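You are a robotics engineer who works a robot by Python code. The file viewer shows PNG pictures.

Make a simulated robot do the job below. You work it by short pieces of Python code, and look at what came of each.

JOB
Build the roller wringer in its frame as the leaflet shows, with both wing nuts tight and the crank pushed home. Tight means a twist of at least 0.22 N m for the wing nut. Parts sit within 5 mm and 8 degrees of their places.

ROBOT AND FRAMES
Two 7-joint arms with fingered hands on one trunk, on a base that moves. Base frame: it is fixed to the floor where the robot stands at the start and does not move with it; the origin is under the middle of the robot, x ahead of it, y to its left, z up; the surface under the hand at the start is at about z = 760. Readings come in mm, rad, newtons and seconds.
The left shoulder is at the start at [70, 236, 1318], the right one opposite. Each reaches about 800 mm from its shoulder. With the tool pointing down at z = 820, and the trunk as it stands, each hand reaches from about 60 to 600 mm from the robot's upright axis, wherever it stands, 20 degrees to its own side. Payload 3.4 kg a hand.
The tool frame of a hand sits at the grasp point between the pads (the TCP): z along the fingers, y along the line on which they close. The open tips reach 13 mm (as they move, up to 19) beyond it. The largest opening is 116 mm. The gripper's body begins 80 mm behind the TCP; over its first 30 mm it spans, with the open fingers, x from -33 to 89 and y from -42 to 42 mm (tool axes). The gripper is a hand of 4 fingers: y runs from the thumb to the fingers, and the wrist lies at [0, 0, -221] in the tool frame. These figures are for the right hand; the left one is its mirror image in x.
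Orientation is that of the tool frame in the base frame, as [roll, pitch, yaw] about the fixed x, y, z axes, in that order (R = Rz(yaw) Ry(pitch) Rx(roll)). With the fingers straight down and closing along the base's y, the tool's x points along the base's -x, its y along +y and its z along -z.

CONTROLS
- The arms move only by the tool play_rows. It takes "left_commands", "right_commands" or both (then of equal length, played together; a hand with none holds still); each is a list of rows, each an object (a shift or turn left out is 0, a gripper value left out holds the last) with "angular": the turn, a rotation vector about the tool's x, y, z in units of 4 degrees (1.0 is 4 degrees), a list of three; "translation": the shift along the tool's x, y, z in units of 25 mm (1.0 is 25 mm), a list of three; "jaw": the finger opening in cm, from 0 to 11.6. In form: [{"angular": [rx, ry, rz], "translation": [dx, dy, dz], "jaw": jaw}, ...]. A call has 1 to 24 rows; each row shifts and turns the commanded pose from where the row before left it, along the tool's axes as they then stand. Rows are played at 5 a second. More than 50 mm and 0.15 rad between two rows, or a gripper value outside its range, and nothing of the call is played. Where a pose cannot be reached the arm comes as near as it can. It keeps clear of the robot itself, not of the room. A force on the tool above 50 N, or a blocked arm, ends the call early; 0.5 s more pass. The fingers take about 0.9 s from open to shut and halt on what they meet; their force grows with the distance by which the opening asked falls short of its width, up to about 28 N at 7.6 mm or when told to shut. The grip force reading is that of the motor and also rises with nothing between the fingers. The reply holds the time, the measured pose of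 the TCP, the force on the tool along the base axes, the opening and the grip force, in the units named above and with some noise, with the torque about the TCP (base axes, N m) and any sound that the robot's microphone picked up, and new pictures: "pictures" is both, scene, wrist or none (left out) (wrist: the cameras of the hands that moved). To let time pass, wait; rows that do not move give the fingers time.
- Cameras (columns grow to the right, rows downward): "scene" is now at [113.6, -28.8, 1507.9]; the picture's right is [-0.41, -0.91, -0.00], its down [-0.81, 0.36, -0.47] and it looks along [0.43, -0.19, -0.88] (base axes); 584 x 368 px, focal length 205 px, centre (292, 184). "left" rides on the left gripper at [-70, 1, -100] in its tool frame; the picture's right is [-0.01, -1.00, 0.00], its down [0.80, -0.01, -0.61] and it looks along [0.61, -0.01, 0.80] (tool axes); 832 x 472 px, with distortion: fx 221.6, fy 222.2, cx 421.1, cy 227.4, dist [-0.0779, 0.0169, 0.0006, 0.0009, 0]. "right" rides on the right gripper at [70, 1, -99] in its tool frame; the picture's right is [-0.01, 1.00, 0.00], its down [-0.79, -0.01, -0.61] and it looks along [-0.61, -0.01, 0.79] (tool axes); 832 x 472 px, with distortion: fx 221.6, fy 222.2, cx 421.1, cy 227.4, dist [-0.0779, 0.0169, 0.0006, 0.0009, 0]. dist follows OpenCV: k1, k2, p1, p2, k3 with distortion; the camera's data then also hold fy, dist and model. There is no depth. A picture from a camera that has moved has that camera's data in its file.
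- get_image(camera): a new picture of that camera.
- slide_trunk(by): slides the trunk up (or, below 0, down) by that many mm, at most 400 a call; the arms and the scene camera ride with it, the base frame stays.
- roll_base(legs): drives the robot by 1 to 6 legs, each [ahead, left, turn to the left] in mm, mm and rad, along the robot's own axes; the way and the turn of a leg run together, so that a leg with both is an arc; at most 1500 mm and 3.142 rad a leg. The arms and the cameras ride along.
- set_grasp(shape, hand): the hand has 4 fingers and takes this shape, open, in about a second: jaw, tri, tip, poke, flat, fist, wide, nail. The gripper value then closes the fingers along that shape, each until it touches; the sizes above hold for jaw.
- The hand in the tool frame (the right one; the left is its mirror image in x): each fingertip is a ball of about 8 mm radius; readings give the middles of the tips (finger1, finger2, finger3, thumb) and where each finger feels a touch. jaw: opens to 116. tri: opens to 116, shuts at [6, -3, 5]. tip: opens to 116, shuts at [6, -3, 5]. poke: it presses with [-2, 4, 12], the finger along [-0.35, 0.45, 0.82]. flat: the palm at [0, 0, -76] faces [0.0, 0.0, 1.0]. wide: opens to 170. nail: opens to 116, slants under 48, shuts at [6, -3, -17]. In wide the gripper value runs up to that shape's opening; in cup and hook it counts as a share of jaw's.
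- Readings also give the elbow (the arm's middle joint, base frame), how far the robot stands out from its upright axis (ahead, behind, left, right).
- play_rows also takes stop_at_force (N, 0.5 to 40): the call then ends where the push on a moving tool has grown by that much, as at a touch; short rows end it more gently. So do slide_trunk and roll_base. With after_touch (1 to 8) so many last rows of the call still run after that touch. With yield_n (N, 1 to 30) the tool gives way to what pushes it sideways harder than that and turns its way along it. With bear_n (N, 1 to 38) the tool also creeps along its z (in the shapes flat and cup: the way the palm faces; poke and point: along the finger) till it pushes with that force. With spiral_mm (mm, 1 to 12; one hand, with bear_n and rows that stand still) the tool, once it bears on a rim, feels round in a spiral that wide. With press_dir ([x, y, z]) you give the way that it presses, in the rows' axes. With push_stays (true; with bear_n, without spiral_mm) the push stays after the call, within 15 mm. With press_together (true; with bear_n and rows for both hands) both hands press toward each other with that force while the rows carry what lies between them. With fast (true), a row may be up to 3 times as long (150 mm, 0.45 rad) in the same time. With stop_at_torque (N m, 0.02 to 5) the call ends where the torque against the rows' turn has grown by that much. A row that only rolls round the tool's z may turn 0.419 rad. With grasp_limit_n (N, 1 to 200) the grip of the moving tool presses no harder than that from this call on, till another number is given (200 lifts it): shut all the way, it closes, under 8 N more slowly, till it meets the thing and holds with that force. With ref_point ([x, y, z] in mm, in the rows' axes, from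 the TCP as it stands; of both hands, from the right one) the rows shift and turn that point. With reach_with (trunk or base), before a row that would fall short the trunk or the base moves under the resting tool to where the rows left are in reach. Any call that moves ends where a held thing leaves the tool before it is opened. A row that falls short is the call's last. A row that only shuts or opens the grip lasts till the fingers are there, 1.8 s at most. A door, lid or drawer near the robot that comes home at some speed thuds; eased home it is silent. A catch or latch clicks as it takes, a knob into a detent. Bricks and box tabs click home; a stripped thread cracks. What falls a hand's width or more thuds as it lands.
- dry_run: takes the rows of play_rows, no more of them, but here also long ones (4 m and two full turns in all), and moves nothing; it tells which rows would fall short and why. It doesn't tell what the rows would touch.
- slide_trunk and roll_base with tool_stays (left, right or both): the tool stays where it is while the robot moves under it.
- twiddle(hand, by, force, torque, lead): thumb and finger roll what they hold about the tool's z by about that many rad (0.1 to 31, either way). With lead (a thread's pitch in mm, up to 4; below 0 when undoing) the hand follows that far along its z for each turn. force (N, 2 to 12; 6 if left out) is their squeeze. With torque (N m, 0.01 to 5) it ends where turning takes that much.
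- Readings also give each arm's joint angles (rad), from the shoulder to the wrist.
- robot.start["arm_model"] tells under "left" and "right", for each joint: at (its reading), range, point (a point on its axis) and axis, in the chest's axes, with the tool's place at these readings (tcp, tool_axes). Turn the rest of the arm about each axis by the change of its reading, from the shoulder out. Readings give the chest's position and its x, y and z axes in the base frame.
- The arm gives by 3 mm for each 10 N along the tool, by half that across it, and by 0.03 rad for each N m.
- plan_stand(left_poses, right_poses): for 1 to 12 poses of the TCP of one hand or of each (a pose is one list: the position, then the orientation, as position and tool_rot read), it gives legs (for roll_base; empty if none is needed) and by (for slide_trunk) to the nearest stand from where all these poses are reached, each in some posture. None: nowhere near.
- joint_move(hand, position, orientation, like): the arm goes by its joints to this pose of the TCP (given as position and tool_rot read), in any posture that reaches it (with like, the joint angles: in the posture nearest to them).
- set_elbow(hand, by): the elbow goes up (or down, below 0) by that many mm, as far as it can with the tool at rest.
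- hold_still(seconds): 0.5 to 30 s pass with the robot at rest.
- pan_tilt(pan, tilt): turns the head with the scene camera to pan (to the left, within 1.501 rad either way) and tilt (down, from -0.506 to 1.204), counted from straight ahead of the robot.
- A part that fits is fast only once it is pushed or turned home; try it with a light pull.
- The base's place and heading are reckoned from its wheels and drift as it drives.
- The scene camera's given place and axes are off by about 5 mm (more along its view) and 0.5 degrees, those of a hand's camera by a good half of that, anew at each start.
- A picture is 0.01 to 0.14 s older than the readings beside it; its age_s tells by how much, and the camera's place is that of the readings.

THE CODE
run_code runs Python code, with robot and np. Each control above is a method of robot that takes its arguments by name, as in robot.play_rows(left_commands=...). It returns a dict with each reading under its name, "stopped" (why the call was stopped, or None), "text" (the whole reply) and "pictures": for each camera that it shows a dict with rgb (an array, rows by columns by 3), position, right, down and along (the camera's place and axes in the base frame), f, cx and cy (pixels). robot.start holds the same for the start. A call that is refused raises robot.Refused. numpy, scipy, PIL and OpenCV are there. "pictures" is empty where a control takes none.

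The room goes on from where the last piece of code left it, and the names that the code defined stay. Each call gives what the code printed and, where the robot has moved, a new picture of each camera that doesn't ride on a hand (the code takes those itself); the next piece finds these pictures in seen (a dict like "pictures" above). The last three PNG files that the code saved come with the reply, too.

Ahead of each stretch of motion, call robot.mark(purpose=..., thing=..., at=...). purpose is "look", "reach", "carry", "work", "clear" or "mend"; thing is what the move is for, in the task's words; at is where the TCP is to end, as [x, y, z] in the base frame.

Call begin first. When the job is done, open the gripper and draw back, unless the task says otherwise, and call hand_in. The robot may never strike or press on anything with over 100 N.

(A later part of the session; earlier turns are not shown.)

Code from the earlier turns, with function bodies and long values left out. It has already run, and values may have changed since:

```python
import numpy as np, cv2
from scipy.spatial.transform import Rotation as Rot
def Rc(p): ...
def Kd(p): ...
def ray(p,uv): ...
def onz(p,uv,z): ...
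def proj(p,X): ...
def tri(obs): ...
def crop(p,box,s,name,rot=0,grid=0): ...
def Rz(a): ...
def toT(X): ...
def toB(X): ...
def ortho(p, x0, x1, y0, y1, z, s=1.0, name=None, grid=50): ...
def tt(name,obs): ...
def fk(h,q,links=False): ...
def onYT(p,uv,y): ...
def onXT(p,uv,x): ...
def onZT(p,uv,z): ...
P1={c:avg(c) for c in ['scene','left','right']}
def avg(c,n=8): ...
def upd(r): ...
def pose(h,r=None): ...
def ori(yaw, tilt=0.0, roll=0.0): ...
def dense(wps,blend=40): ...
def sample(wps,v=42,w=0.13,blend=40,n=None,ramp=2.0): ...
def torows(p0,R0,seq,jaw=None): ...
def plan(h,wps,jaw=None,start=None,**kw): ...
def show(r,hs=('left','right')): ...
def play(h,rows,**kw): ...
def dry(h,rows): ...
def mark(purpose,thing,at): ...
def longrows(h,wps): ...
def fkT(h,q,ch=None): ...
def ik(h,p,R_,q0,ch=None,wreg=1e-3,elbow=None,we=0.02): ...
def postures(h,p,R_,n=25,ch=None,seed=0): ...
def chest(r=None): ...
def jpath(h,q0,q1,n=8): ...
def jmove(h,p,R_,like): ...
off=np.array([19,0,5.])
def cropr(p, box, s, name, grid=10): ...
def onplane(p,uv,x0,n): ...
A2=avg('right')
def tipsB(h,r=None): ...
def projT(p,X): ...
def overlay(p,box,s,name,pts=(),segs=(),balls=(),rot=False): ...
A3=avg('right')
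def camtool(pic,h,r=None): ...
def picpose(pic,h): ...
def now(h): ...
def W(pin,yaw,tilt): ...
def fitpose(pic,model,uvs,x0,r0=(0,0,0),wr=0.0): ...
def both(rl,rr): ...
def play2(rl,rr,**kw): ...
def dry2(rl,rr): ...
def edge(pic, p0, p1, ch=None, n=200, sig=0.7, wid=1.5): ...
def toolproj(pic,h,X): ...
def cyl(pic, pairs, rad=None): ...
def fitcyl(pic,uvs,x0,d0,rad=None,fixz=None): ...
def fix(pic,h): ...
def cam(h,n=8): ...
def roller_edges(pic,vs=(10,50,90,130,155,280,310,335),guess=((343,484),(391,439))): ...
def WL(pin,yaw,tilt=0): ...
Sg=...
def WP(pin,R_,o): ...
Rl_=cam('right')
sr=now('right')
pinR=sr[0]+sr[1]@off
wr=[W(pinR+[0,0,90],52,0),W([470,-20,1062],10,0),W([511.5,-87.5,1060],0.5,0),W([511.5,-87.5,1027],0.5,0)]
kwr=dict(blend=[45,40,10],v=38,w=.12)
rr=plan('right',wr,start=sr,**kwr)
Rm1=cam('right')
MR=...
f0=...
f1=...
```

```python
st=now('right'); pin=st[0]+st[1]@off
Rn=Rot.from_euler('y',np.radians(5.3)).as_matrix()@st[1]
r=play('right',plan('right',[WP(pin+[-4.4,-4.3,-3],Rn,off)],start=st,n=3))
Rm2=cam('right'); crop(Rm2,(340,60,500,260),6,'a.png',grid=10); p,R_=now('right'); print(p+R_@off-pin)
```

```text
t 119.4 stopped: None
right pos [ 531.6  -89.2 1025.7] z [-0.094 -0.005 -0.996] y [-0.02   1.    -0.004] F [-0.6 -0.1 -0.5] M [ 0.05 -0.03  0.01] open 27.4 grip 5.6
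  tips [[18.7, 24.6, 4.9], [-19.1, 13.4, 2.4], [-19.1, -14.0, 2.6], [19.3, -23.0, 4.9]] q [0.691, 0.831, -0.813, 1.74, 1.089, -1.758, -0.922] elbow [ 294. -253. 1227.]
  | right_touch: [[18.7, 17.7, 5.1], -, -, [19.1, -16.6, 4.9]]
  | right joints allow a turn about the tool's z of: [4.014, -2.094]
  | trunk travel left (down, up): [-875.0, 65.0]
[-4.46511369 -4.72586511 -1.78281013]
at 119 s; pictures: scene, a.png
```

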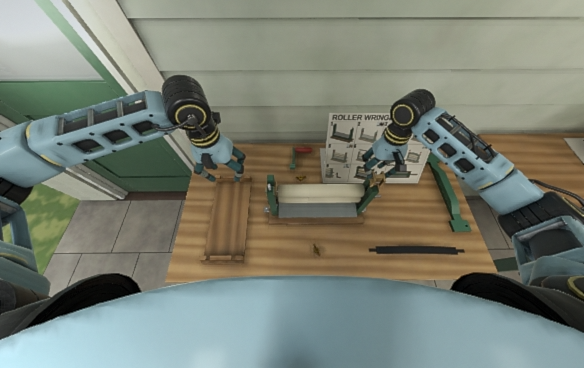

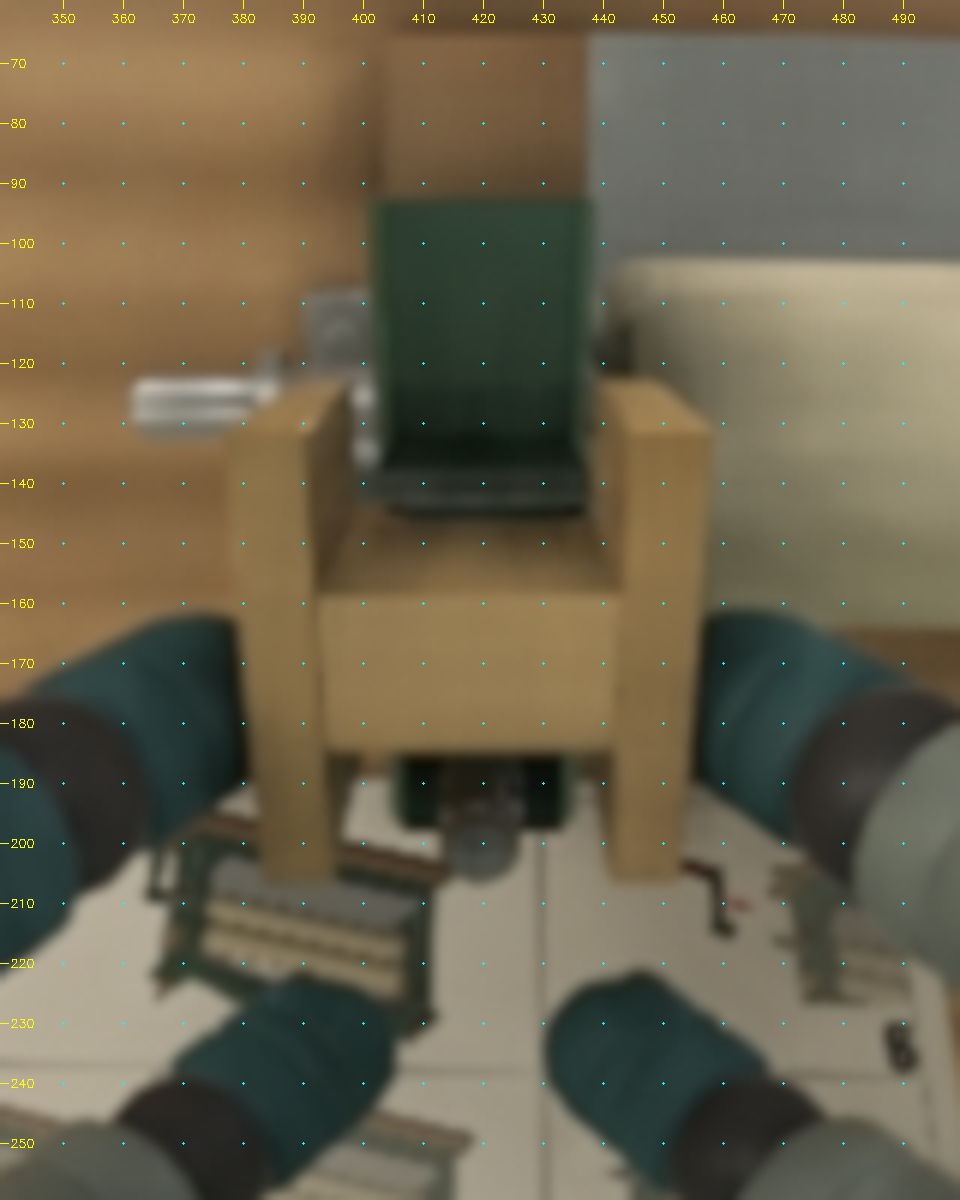

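```python
f1=fitpose(Rm2,MR,[(377.3,131.3),(458.2,131.3),(383.7,206.5),(452.8,206.5),(387,122.7),(448.5,122.7),(418,158.4),(418.2,184.7),(418,145.4)],[503,-87,1031]); print('hover',f1)
for z in (987,988.5,990):
    a,b=onZT(Rm2,(420,92.5),z),onZT(Rm2,(420,197.7),z); print(z,a.round(1),b.round(1),((a+b)/2).round(1))
mid=(onZT(Rm2,(420,92.5),988.5)+onZT(Rm2,(420,197.7),988.5))/2
d=mid-(f1[0]+[1.3,0,0]); print(d)
if abs(d[0])<2.5 and abs(d[1])<2.5:
    st=now('right')
    r=play('right',plan('right',[(st[0]+[d[0],d[1],-3],st[1]),(st[0]+[d[0],d[1],-60],st[1])],start=st,v=8,blend=2),stop_at_force=3)
    Rm3=cam('right'); crop(Rm3,(340,60,500,260),6,'a.png',grid=10); print(now('right')[0]-st[0])
```

```text
hover (array([ 502.27751284,  -87.48931652, 1031.86111623]), array([-0.9380413 , -1.02139655,  0.44090839]), np.float64(0.45237043782128694))
987 [470.6 -87.2 987. ] [535.3 -86.7 987. ] [503.  -86.9 987. ]
988.5 [470.6 -87.2 988.5] [534.7 -86.7 988.5] [502.7 -86.9 988.5]
990 [470.6 -87.2 990. ] [534.  -86.7 990. ] [502.3 -86.9 990. ]
[ -0.92298015   0.56109542 -43.36111623]
t 122.8 stopped: stopped in row 10 (right hand): the force on the tool changed by as much as was asked; the commanded pose now lies on the row's line, as far along as the tool got
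right pos [529.  -88.2 969.2] z [-0.096 -0.004 -0.995] y [-0.015  1.    -0.003] F [-0.4  1.  -0.1] M [-0.01  0.03  0.  ] open 27.6 grip 5.8
  tips [[18.7, 24.6, 4.9], [-18.8, 12.9, 2.4], [-19.4, -13.8, 1.9], [18.8, -22.3, 3.9]] q [0.628, 0.792, -0.862, 1.641, 1.014, -1.632, -0.963] elbow [ 289. -245. 1211.]
  | right_touch: [[18.6, 18.6, 5.4], -, -, [19.7, -16.8, 3.6]]
  | right joints allow a turn about the tool's z of: [4.712, -2.094]
  | trunk travel left (down, up): [-876.0, 64.0]
  | stopped in row 10 (right hand): the force on the tool changed by as much as was asked; the commanded pose now lies on the row's line, as far along as the tool got
[ -0.16456965   0.30267995 -56.90138577]
at 123 s; pictures: scene, a.png
```

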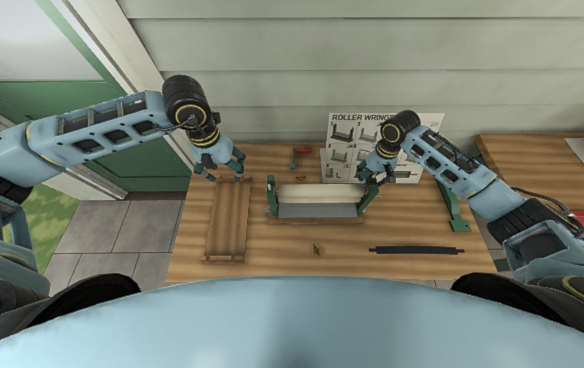

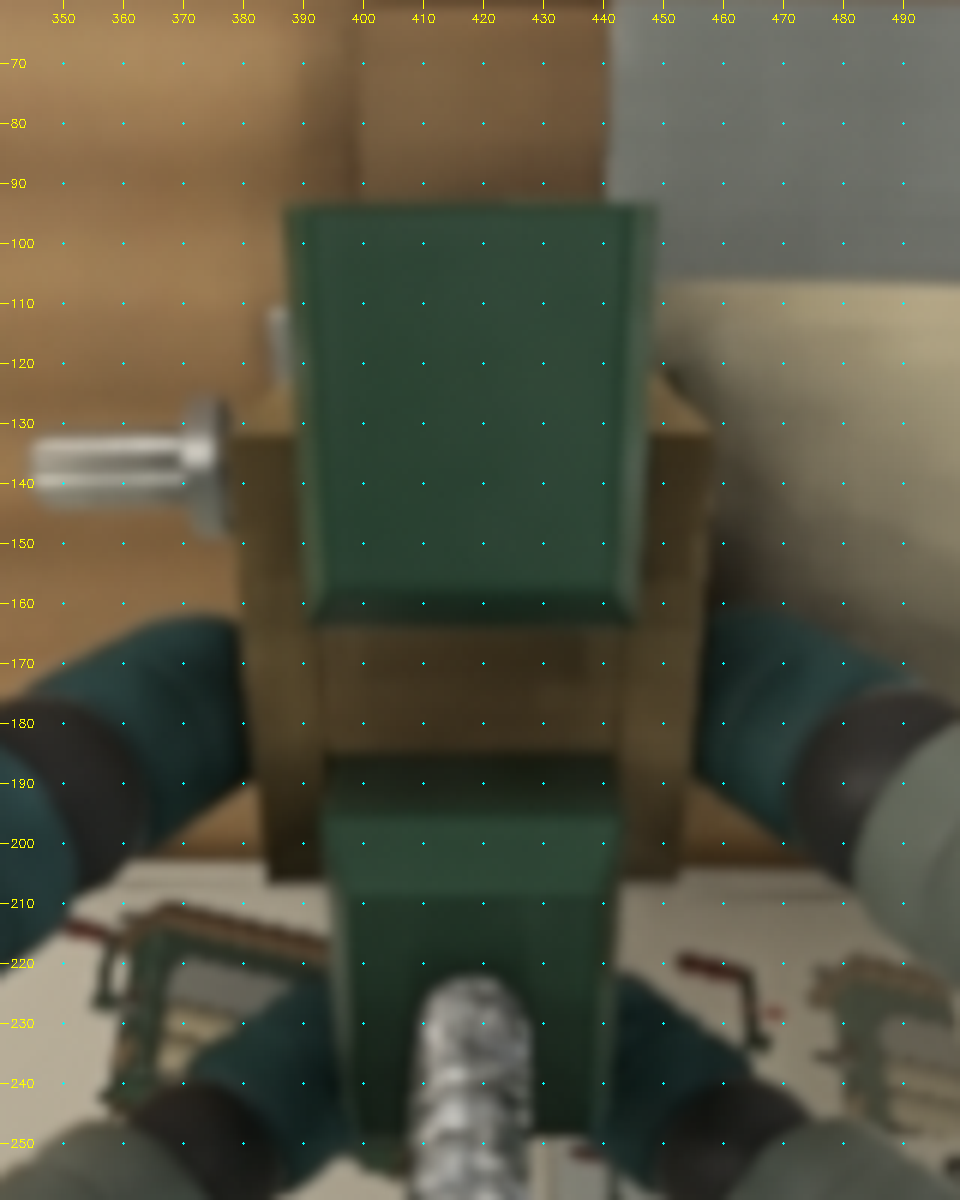

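```python
mark('clear','second light bearing block',[525,-88,1060])
r=play('right',[{'jaw':4.8}])
Rm4=cam('right'); crop(Rm4,(340,60,500,260),5,'a.png',grid=10)
st=now('right')
SP=np.array([335.,-296,779])
wps=[(st[0]+[0,0,95],ori(0,-3)),(np.array([420,-200,1040.]),ori(-35)),(SP+[0,0,150],ori(-85)),(SP+[0,0,70],ori(-90))]
kw=dict(blend=[30,70,30],v=42,w=.13)
for p,R_ in sample([st]+wps,**kw): print(p.round(),end=' ')
rows=plan('right',wps,start=st,**kw); d=dry('right',rows)
dry('right',torows(*st,wps+[(SP,ori(-90)),(SP+[0,0,200],ori(-90)),(np.array([503,77,1070.]),ori(-90)),(np.array([503,77,985.]),ori(-90))]))
```

```text
t 124.2 stopped: None
right pos [528.9 -88.1 969.3] z [-0.096 -0.004 -0.995] y [-0.015  1.    -0.003] F [ 0.6  0.2 -0.7] M [ 0.04 -0.02 -0.01] open 47.3 grip 0.1
  tips [[18.1, 33.6, 5.1], [-19.3, 31.0, 3.4], [-18.9, -30.9, 4.9], [18.8, -32.0, 5.4]] q [0.628, 0.792, -0.862, 1.641, 1.014, -1.632, -0.963] elbow [ 288. -246. 1210.]
  | left_mean force: [0.14, 0.07, -0.01]
  | right_mean force: [0.18, -0.09, -0.24]
  | right joints allow a turn about the tool's z of: [4.712, -2.094]
  | trunk travel left (down, up): [-876.0, 64.0]
[528. -87. 980.] [ 528.  -87. 1010.] [ 526.  -90. 1051.] [ 510. -105. 1060.] [ 488. -129. 1056.] [ 466. -152. 1050.] [ 444. -175. 1043.] [ 424. -197. 1032.] [ 410. -212. 1021.] [ 396. -227. 1008.] [ 384. -241.  993.] [ 372. -255.  977.] [ 359. -269.  961.] [ 347. -282.  945.] [ 340. -291.  930.] [ 335. -296.  890.] [ 335. -296.  859.] [ 335. -296.  849.] 18 rows: every row is in reach
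right fingertips at the last pose, as now bent (base frame): [[225.0, -404.0, 843.0], [209.0, -438.0, 843.0], [151.0, -413.0, 843.0], [166.0, -377.0, 843.0]]
8 rows: every row is in reach
right fingertips at the last pose, as now bent (base frame): [[530.0, -131.0, 979.0], [513.0, -166.0, 980.0], [456.0, -140.0, 979.0], [470.0, -105.0, 979.0]]
at 124 s; pictures: scene, a.png
```

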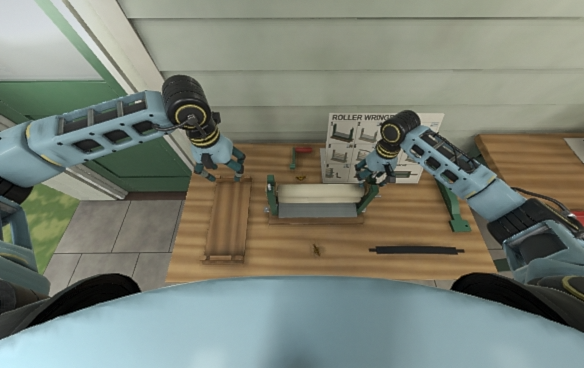

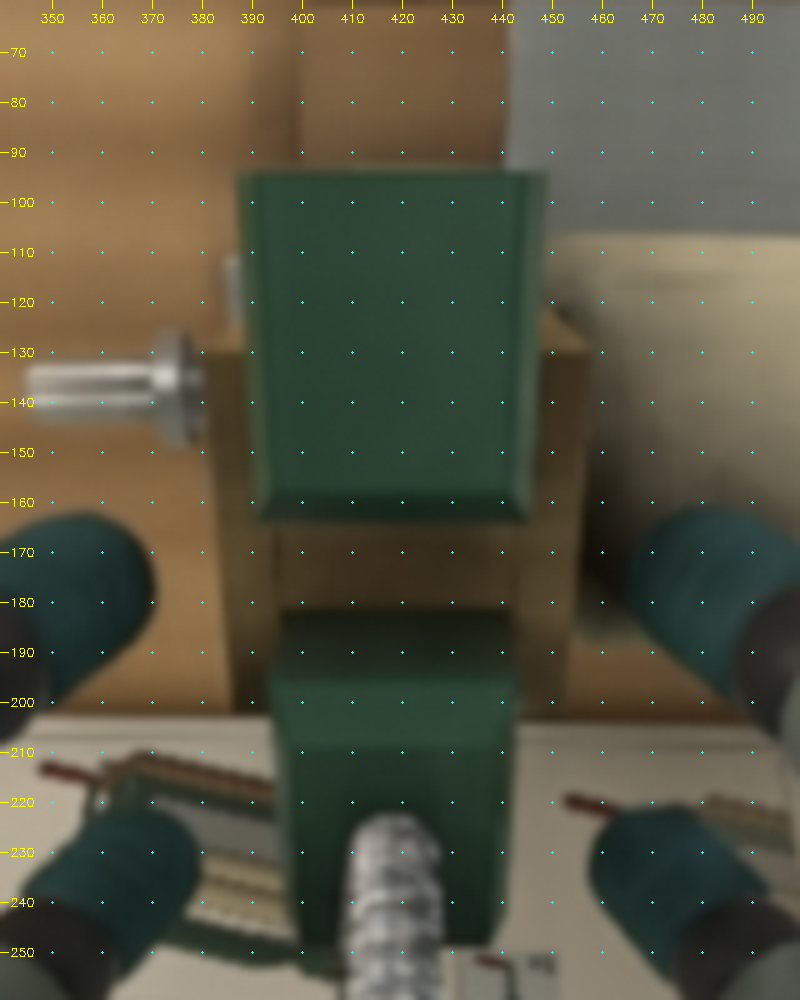

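```python
mark('reach','leaf spring',SP)
rows[-4]['jaw']=4.2
r=play('right',rows)
Rs=cam('right'); crop(Rs,(320,0,520,345),3,'a.png',grid=20); print(now('right'))
ortho(Rs,300,370,-500,-250,775,6,'b.png',grid=10)
ortho(fix(P1['right'],'right'),310,360,-490,-100,765,4,'c.png',grid=10)
```

```text
t 128.4 stopped: None
right pos [ 335.7 -296.1  846.5] z [-0.003  0.002 -1.   ] y [ 1.    -0.002 -0.003] F [-0.2  1.2  0. ] M [0.01 0.01 0.02] open 42.5 grip 0.1
  tips [[19.1, 29.0, 4.1], [-19.8, 28.7, 4.7], [-18.1, -29.4, 4.4], [19.2, -29.2, 4.5]] q [-0.024, 1.473, -0.958, 1.714, 1.203, -0.635, 0.384] elbow [ 166. -333. 1316.]
  | right joints allow a turn about the tool's z of: [2.618, -3.316]
  | trunk travel left (down, up): [-876.0, 64.0]
(array([ 336.26809185, -296.31636586,  847.44794768]), array([[ 3.60054077e-03,  9.99991873e-01, -1.81397847e-03],
       [ 9.99993464e-01, -3.59993653e-03,  3.36259007e-04],
       [ 3.29726067e-04, -1.81517732e-03, -9.99998298e-01]]))
at 128 s; pictures: scene, a.png, b.png, c.png
```

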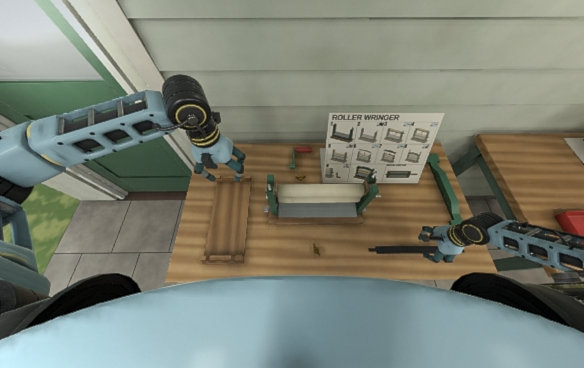

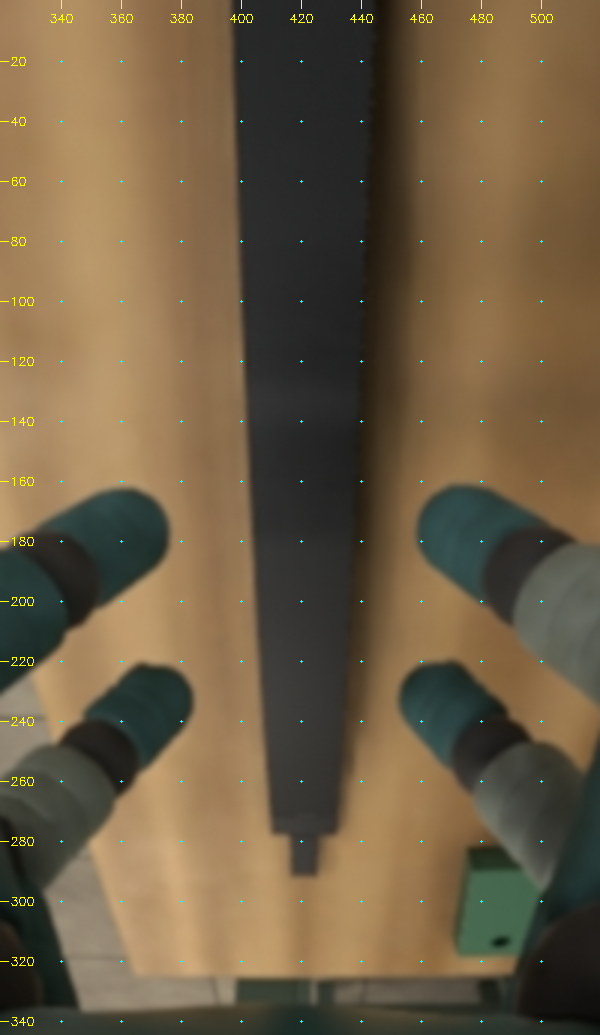

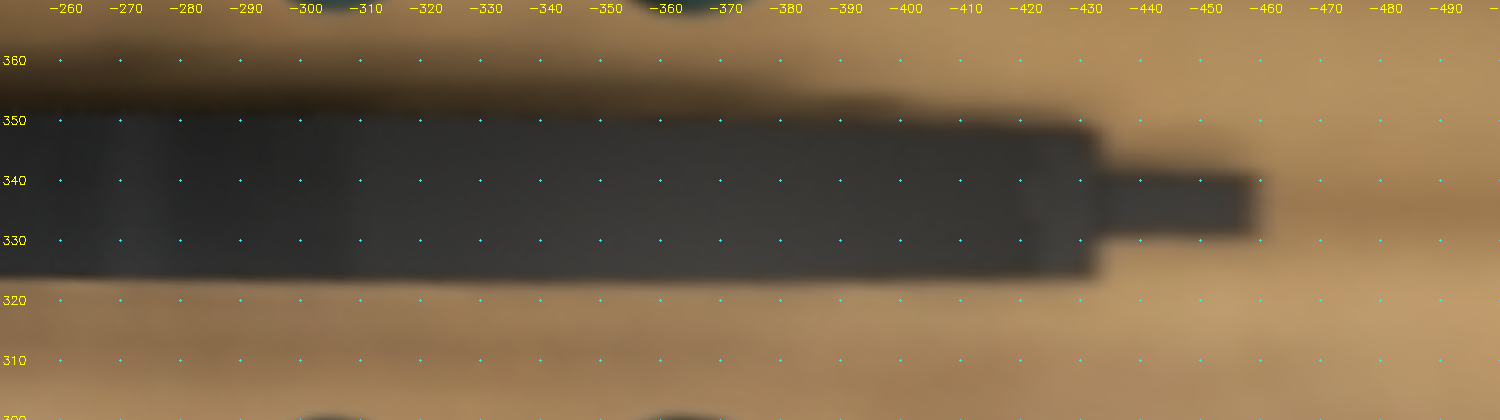

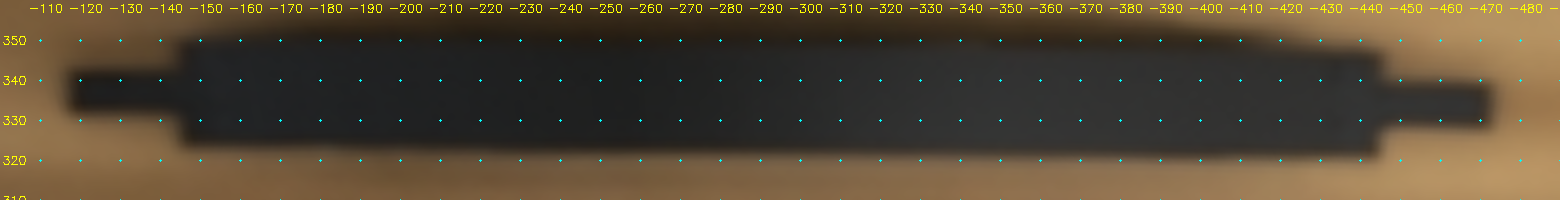

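```python
for v in (20,80,140,170,200,230,260,272):
    f=v/277; a=edge(Rs,(397+13*f-5,v),(397+13*f+5,v)); 
    b=edge(Rs,(445-13*f-4,v),(445-13*f+2.5,v))
    A,B=onZT(Rs,a,780),onZT(Rs,b,780); print(v,a.round(1),b.round(1),A.round(1),B.round(1))
print(onZT(Rs,(421,277.5),764),onZT(Rs,(421,291.3),763))
A3F=fix(A3,'right'); A2F=fix(A2,'right')
def springsegs(xe,h):
    ys=np.linspace(-445,-145,16); return [(np.array([x+(ys[i]+295)*.008,ys[i],763+(h-763)*(1-((ys[i]+295)/150)**2)]),np.array([x+(ys[i+1]+295)*.008,ys[i+1],763+(h-763)*(1-((ys[i+1]+295)/150)**2)])) for x in (xe,xe-26) for i in range(15)]
overlay(A3F,(500,60,832,230),4,'a.png',segs=springsegs(349.5,781),rot=True)
overlay(A2F,(500,0,760,190),5,'b.png',segs=springsegs(349.5,781),rot=True)
```

```text
20 [396.9  20. ] [443.  20.] [ 324.7 -207.3  780. ] [ 350.9 -207.6  780. ]
80 [398.8  80. ] [440.9  80. ] [ 324.  -237.4  780. ] [ 350.8 -237.7  780. ]
140 [401.4 140. ] [438.3 140. ] [ 323.5 -275.3  780. ] [ 350.3 -275.6  780. ]
170 [402.8 170. ] [436.9 170. ] [ 323.2 -298.5  780. ] [ 350.1 -298.7  780. ]
200 [404.2 200. ] [436.9 200. ] [ 322.9 -325.6  780. ] [ 350.9 -325.9  780. ]
230 [406. 230.] [435.5 230. ] [ 322.8 -358.2  780. ] [ 350.6 -358.4  780. ]
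260 [408.3 260. ] [433.9 260. ] [ 323.1 -398.3  780. ] [ 350.1 -398.5  780. ]
272 [409.1 272. ] [433.1 272. ] [ 323.1 -417.2  780. ] [ 349.7 -417.4  780. ]
[ 335.97431863 -445.74135438  764.        ] [ 335.65680837 -475.06794197  763.        ]
Traceback (most recent call last):
  File "code72", line 10, in <module>
    overlay(A3F,(500,60,832,230),4,'a.png',segs=springsegs(349.5,781),rot=True)
    ~~~~~~~^^^^^^^^^^^^^^^^^^^^^^^^^^^^^^^^^^^^^^^^^^^^^^^^^^^^^^^^^^^^^^^^^^^^
  File "code17", line 11, in overlay
    for i in range(7): cv2.line(a,f(uv[i]),f(uv[i+1]),(0,255,255),1,cv2.LINE_AA,4)
                       ~~~~~~~~^^^^^^^^^^^^^^^^^^^^^^^^^^^^^^^^^^^^^^^^^^^^^^^^^^^
cv2.error: OpenCV(4.12.0) :-1: error: (-5:Bad argument) in function 'line'
> Overload resolution failed:
>  - Can't parse 'pt2'. Sequence item with index 0 has a wrong type
>  - Can't parse 'pt2'. Sequence item with index 0 has a wrong type
at 128 s; pictures: none, as the robot has not moved
```

```python
vis=lambda S:[s for s in S if s[0][1]>-380]
overlay(A3F,(500,60,832,230),4,'a.png',segs=vis(springsegs(349.8,781)),rot=True)
overlay(A2F,(500,0,760,190),5,'b.png',segs=vis(springsegs(349.8,781)),rot=True)
```

```text
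at 128 s; pictures: a.png, b.png
```

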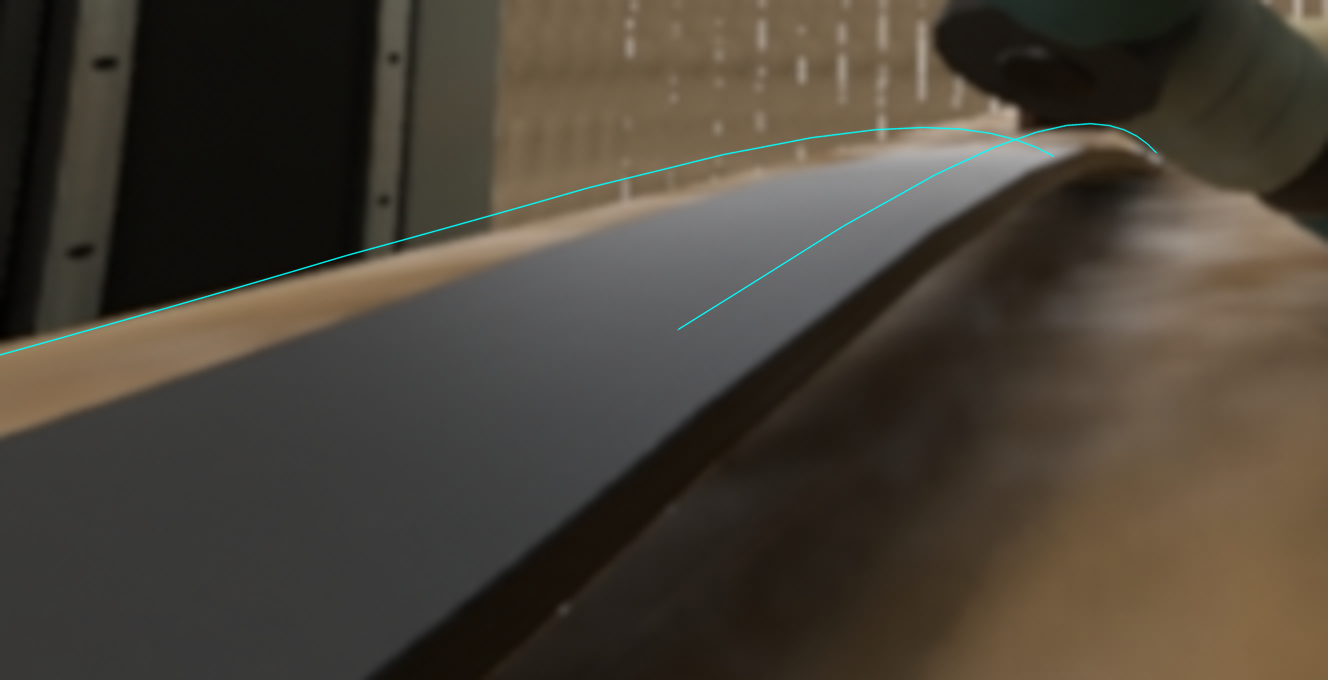

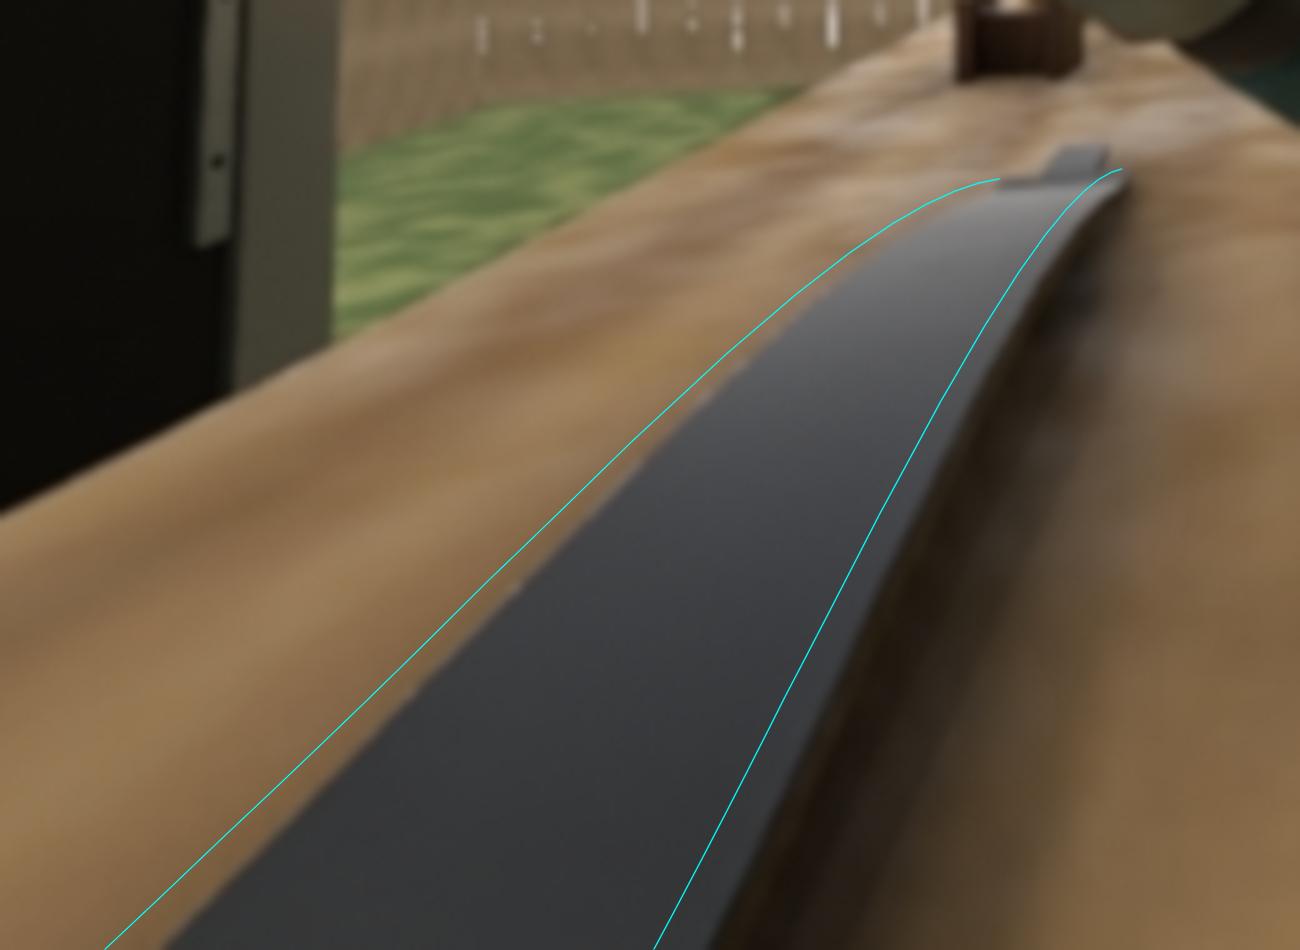

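```python
st=now('right')
G=(np.array([336.7,-295.7,779.]),ori(-90.4))
r=play('right',plan('right',[(G[0]+[0,0,25],G[1]),G],start=st,v=20,jaw=3.9,blend=8))
print(now('right')[0])
Rs2=cam('right'); crop(Rs2,(320,0,520,345),3,'a.png',grid=20)
```

```text
t 129.9 stopped: None
right pos [ 336.2 -296.4  778. ] z [-0.001  0.002 -1.   ] y [ 1.    -0.    -0.001] F [-0.7  0.1  0.2] M [-0.01 -0.01  0.01] open 39.8 grip 0.0
  tips [[19.2, 26.7, 3.7], [-18.9, 26.6, 4.1], [-19.6, -28.0, 4.6], [19.2, -28.3, 4.8]] q [0.002, 1.225, -0.97, 1.44, 1.157, -0.621, 0.271] elbow [ 167. -316. 1255.]
  | right joints allow a turn about the tool's z of: [2.793, -3.316]
  | trunk travel left (down, up): [-876.0, 64.0]
[ 336.3001137  -294.1297326   778.97002972]
at 130 s; pictures: scene, a.png
```

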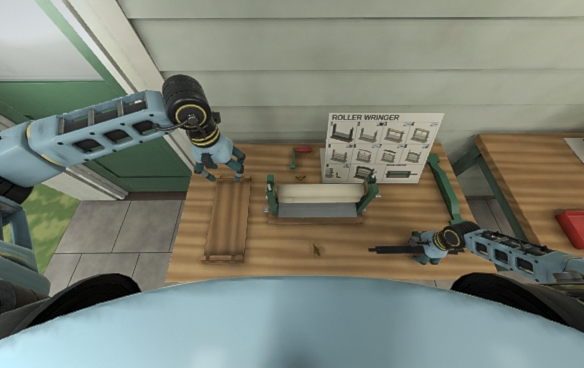

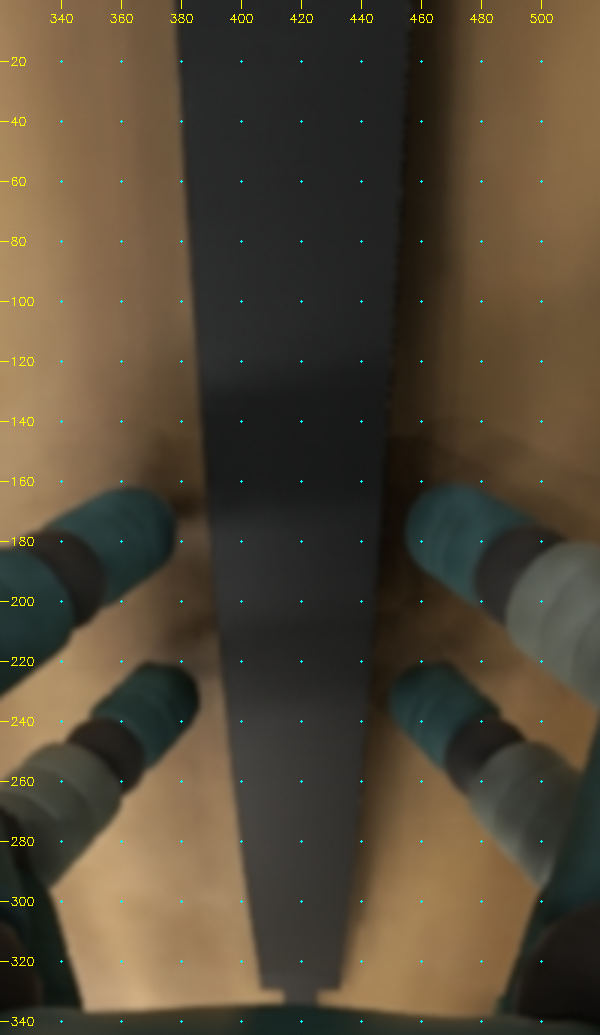

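```python
r=play('right',[{'jaw':0}],grasp_limit_n=14)
Rs3=cam('right'); crop(Rs3,(320,0,520,345),3,'a.png',grid=20)
st=now('right'); print(st[0])
wps=[(st[0]+[0,0,80],ori(-90.4)),(np.array([370,-130,1060.]),ori(-90)),(np.array([425,77,1075.]),ori(-89.5)),(np.array([503,77,1072.]),ori(-89.5)),(np.array([503,77,1024.]),ori(-89.5))]
kw=dict(blend=[40,80,50,14],v=40,w=.12)
for p,R_ in sample([st]+wps,**kw): print(p.round(),end=' ')
rows=plan('right',wps,start=st,**kw); d=dry('right',rows)
```

```text
t 132.4 stopped: None
right pos [ 335.9 -296.2  778.3] z [-0.001  0.002 -1.   ] y [ 1.    -0.002 -0.001] F [ 0.4  0.3 -0.9] M [-0.04 -0.03 -0.02] open 4.6 grip 14.0
  tips [[18.7, 3.4, 0.9], [-19.2, 5.6, 2.4], [-19.0, -1.7, 0.0], [19.2, -5.2, 1.9]] q [0.0, 1.229, -0.97, 1.445, 1.152, -0.62, 0.278] elbow [ 169. -315. 1254.]
  | left_mean force: [0.05, 0.08, 0.0]
  | right_mean force: [0.03, 0.0, 0.02]
  | right_touch: [-, -, [-17.1, -9.6, -22.3], [19.4, -17.0, -24.8]]
  | right joints allow a turn about the tool's z of: [2.793, -3.316]
  | trunk travel left (down, up): [-876.0, 64.0]
[ 336.04558174 -293.98090196  779.19987837]
[ 336. -294.  789.] [ 336. -294.  818.] [ 337. -288.  855.] [ 341. -270.  889.] [ 346. -246.  918.] [ 351. -222.  948.] [ 356. -197.  977.] [ 361. -173. 1007.] [ 367. -145. 1032.] [ 375. -113. 1051.] [ 384.  -77. 1062.] [ 394.  -40. 1067.] [ 404.   -3. 1069.] [ 414.   34. 1072.] [ 433.   66. 1074.] [ 469.   77. 1073.] [ 503.   77. 1062.] [ 503.   77. 1034.] [ 503.   77. 1024.] 19 rows: every row is in reach
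right fingertips at the last pose, as now bent (base frame): [[501.0, -120.0, 1022.0], [489.0, -156.0, 1021.0], [482.0, -153.0, 1024.0], [494.0, -116.0, 1021.0]]
at 132 s; pictures: scene, a.png
```

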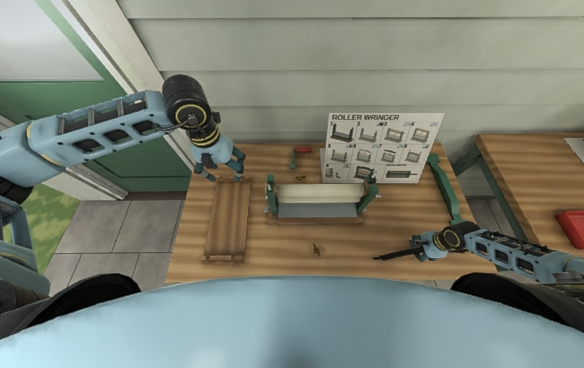

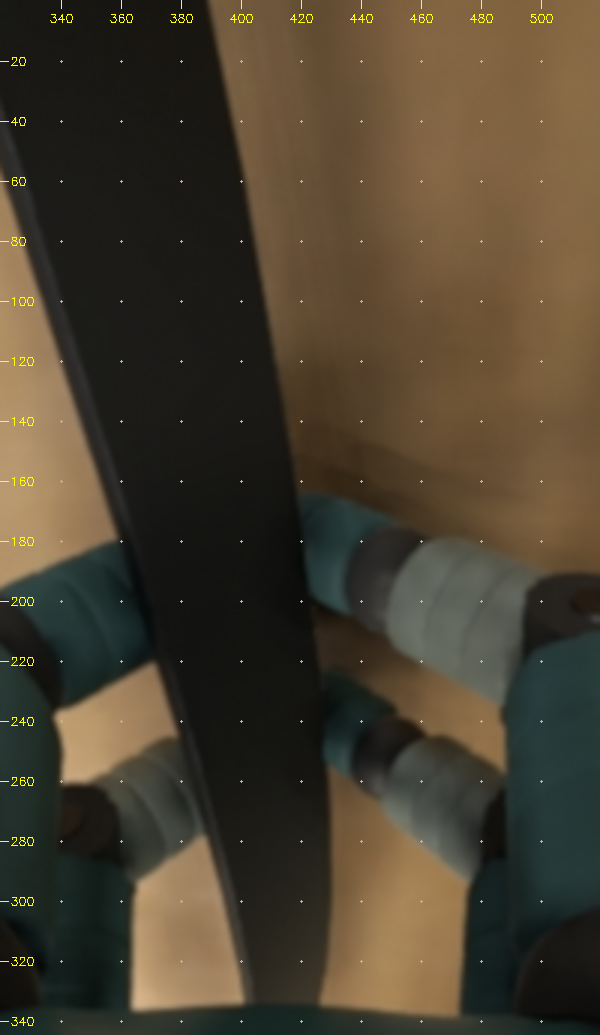

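```python
s=avg('scene'); crop(s,(360,210,490,280),10,'a.png',grid=10)
l=cam('left'); crop(l,(560,100,832,260),6,'b.png',grid=20)
```

```text
at 132 s; pictures: a.png, b.png
```

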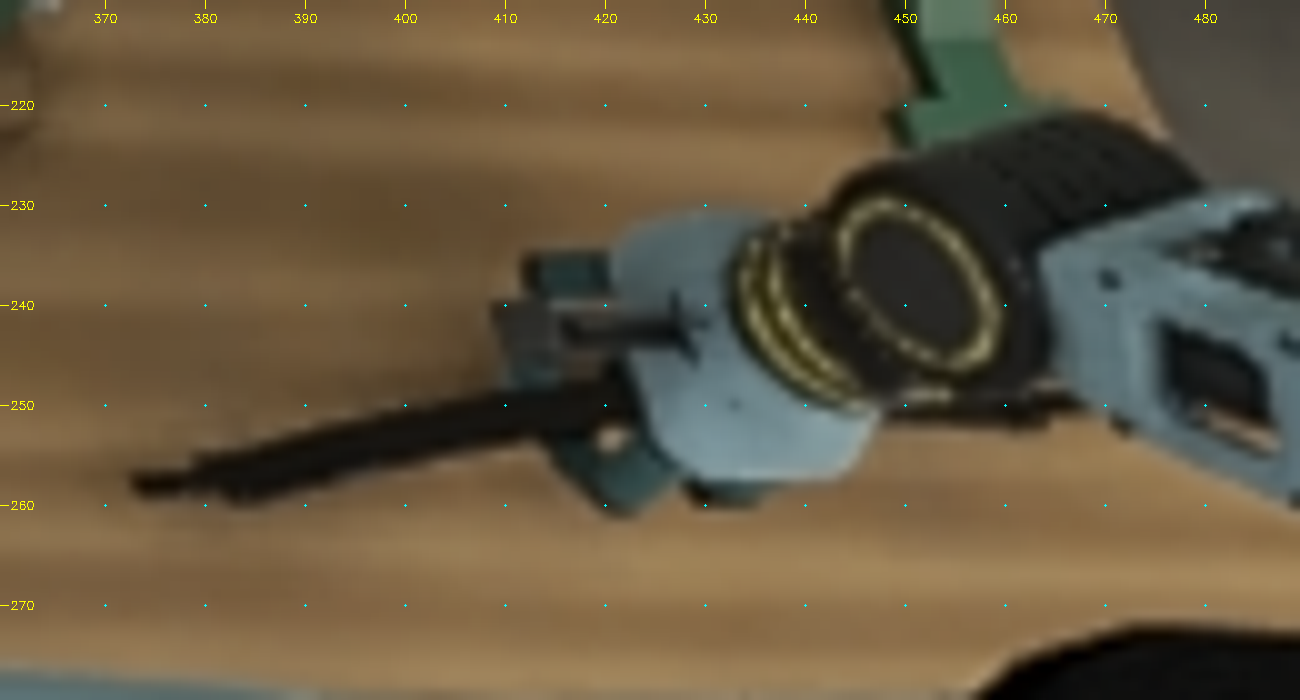

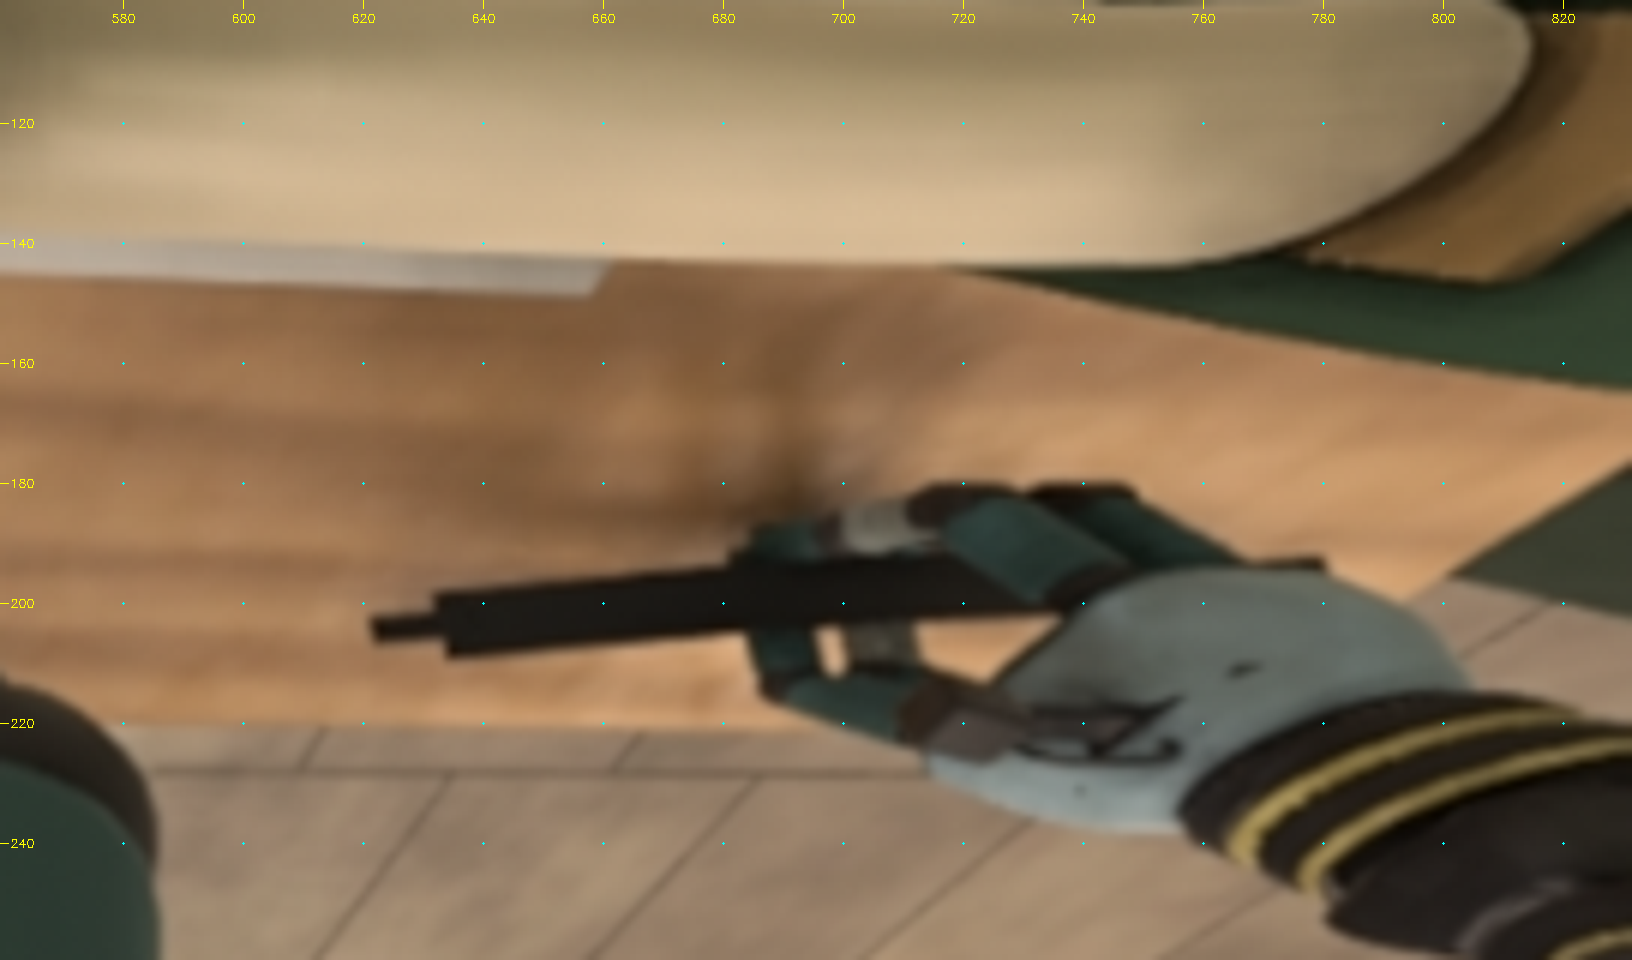

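```python
mark('mend','leaf spring',[336,-295,779])
r=play('right',[{'jaw':j} for j in (0.9,1.4,1.9,2.4,2.9,3.4,3.9,4.4)])
Rs4=cam('right'); crop(Rs4,(300,0,540,345),3,'a.png',grid=20)
s=avg('scene'); crop(s,(360,210,490,280),10,'b.png',grid=10)
```

```text
t 136.3 stopped: None
right pos [ 335.3 -294.9  778.8] z [-0.001  0.002 -1.   ] y [ 1.    -0.002 -0.001] F [0.3 0.6 0. ] M [0.06 0.02 0.06] open 43.6 grip 0.0
  tips [[19.6, 28.8, 5.4], [-19.0, 29.8, 4.3], [-18.7, -28.9, 4.9], [19.5, -30.3, 4.6]] q [0.0, 1.227, -0.97, 1.447, 1.15, -0.623, 0.279] elbow [ 169. -315. 1254.]
  | left_mean force: [0.02, 0.04, -0.04]
  | right_mean force: [-0.14, -0.05, -0.85]
  | right joints allow a turn about the tool's z of: [2.793, -3.316]
  | trunk travel left (down, up): [-876.0, 64.0]
at 136 s; pictures: scene, a.png, b.png
```

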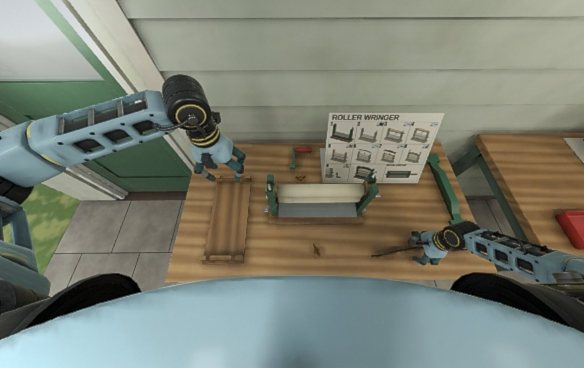

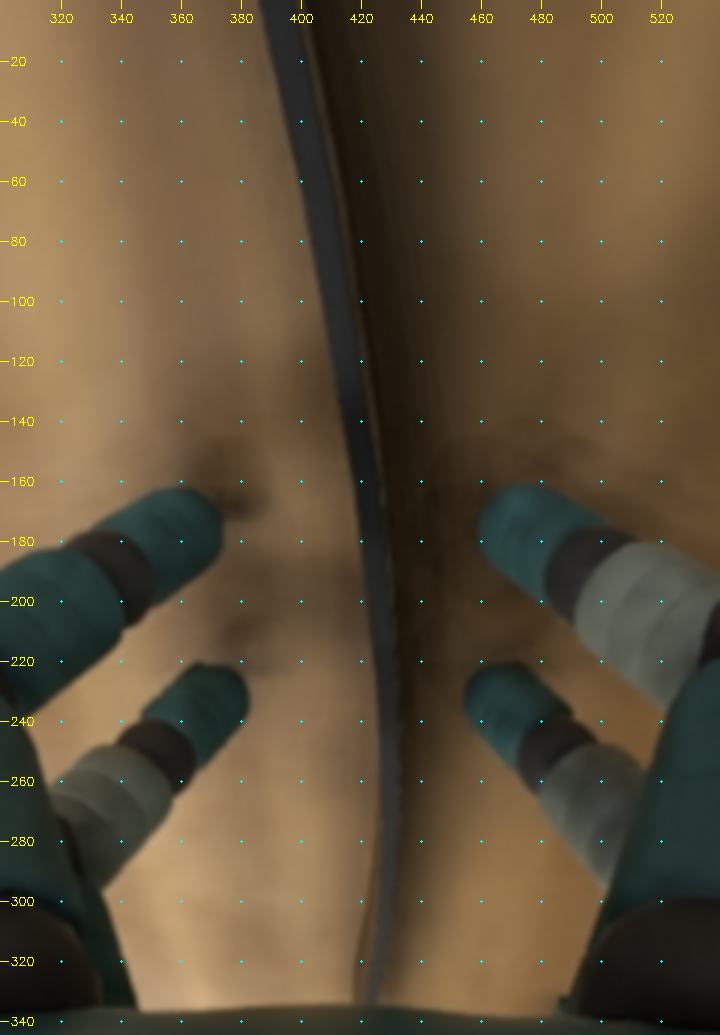

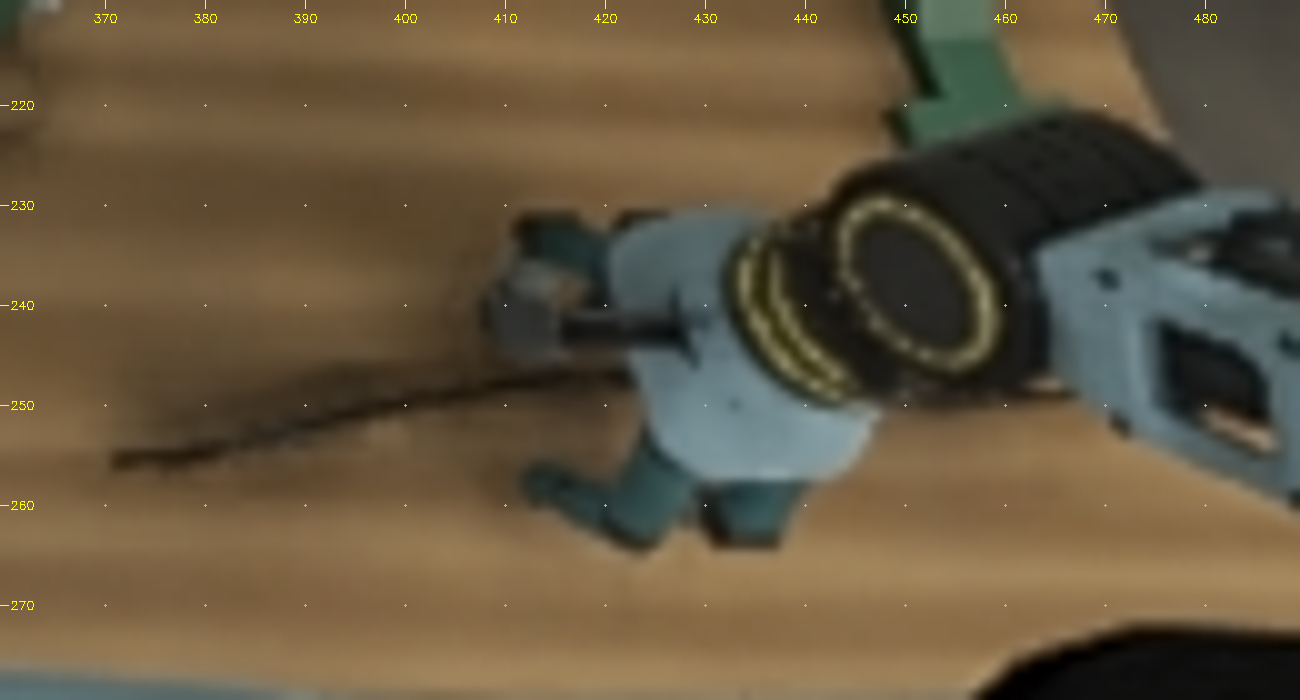

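```python
pts=[]
for v,u in [(5,393.5),(40,402),(80,410),(120,417),(160,422.5),(200,426.5),(240,429),(280,429.3),(310,427),(330,424.7)]:
    a=edge(Rs4,(u-12,v),(u-1,v),wid=.5); X=onZT(Rs4,a,788); pts.append(X); print(a.round(1),X.round(1))
pts=np.array(pts); pf=np.polyfit(pts[:,1]+295,pts[:,0],2); print(pf)
l=cam('left'); crop(l,(600,150,832,240),7,'a.png',grid=10)
s0=avg('scene'); print('left tip now',onZT(s0,(370.5,255.5),775),' before',onZT(Sg,(368.7,251),763))
crop(Sg,(360,235,490,265),10,'b.png',grid=10)
crop(Rs4,(380,290,470,345),12,'c.png',grid=5)
```

```text
[386.6   5. ] [ 328.2 -210.6  788. ]
[394.1  40. ] [ 329.8 -219.3  788. ]
[402.6  80. ] [ 332.  -230.6  788. ]
[409.8 120. ] [ 333.9 -243.8  788. ]
[416.6 160. ] [ 336.2 -259.5  788. ]
[421.5 200. ] [ 338.1 -278.6  788. ]
[425.2 240. ] [ 339.8 -303.   788. ]
[424.2 280. ] [ 339.2 -335.7  788. ]
[419.3 310. ] [ 335.6 -369.   788. ]
[416.7 330. ] [ 333.  -397.8  788. ]
[-1.03217016e-03 -4.26367246e-02  3.39015539e+02]
left tip now [ 320.12239111 -117.13250096  775.        ]  before [ 337.5788889  -117.42733337  763.        ]
at 136 s; pictures: a.png, b.png, c.png
```

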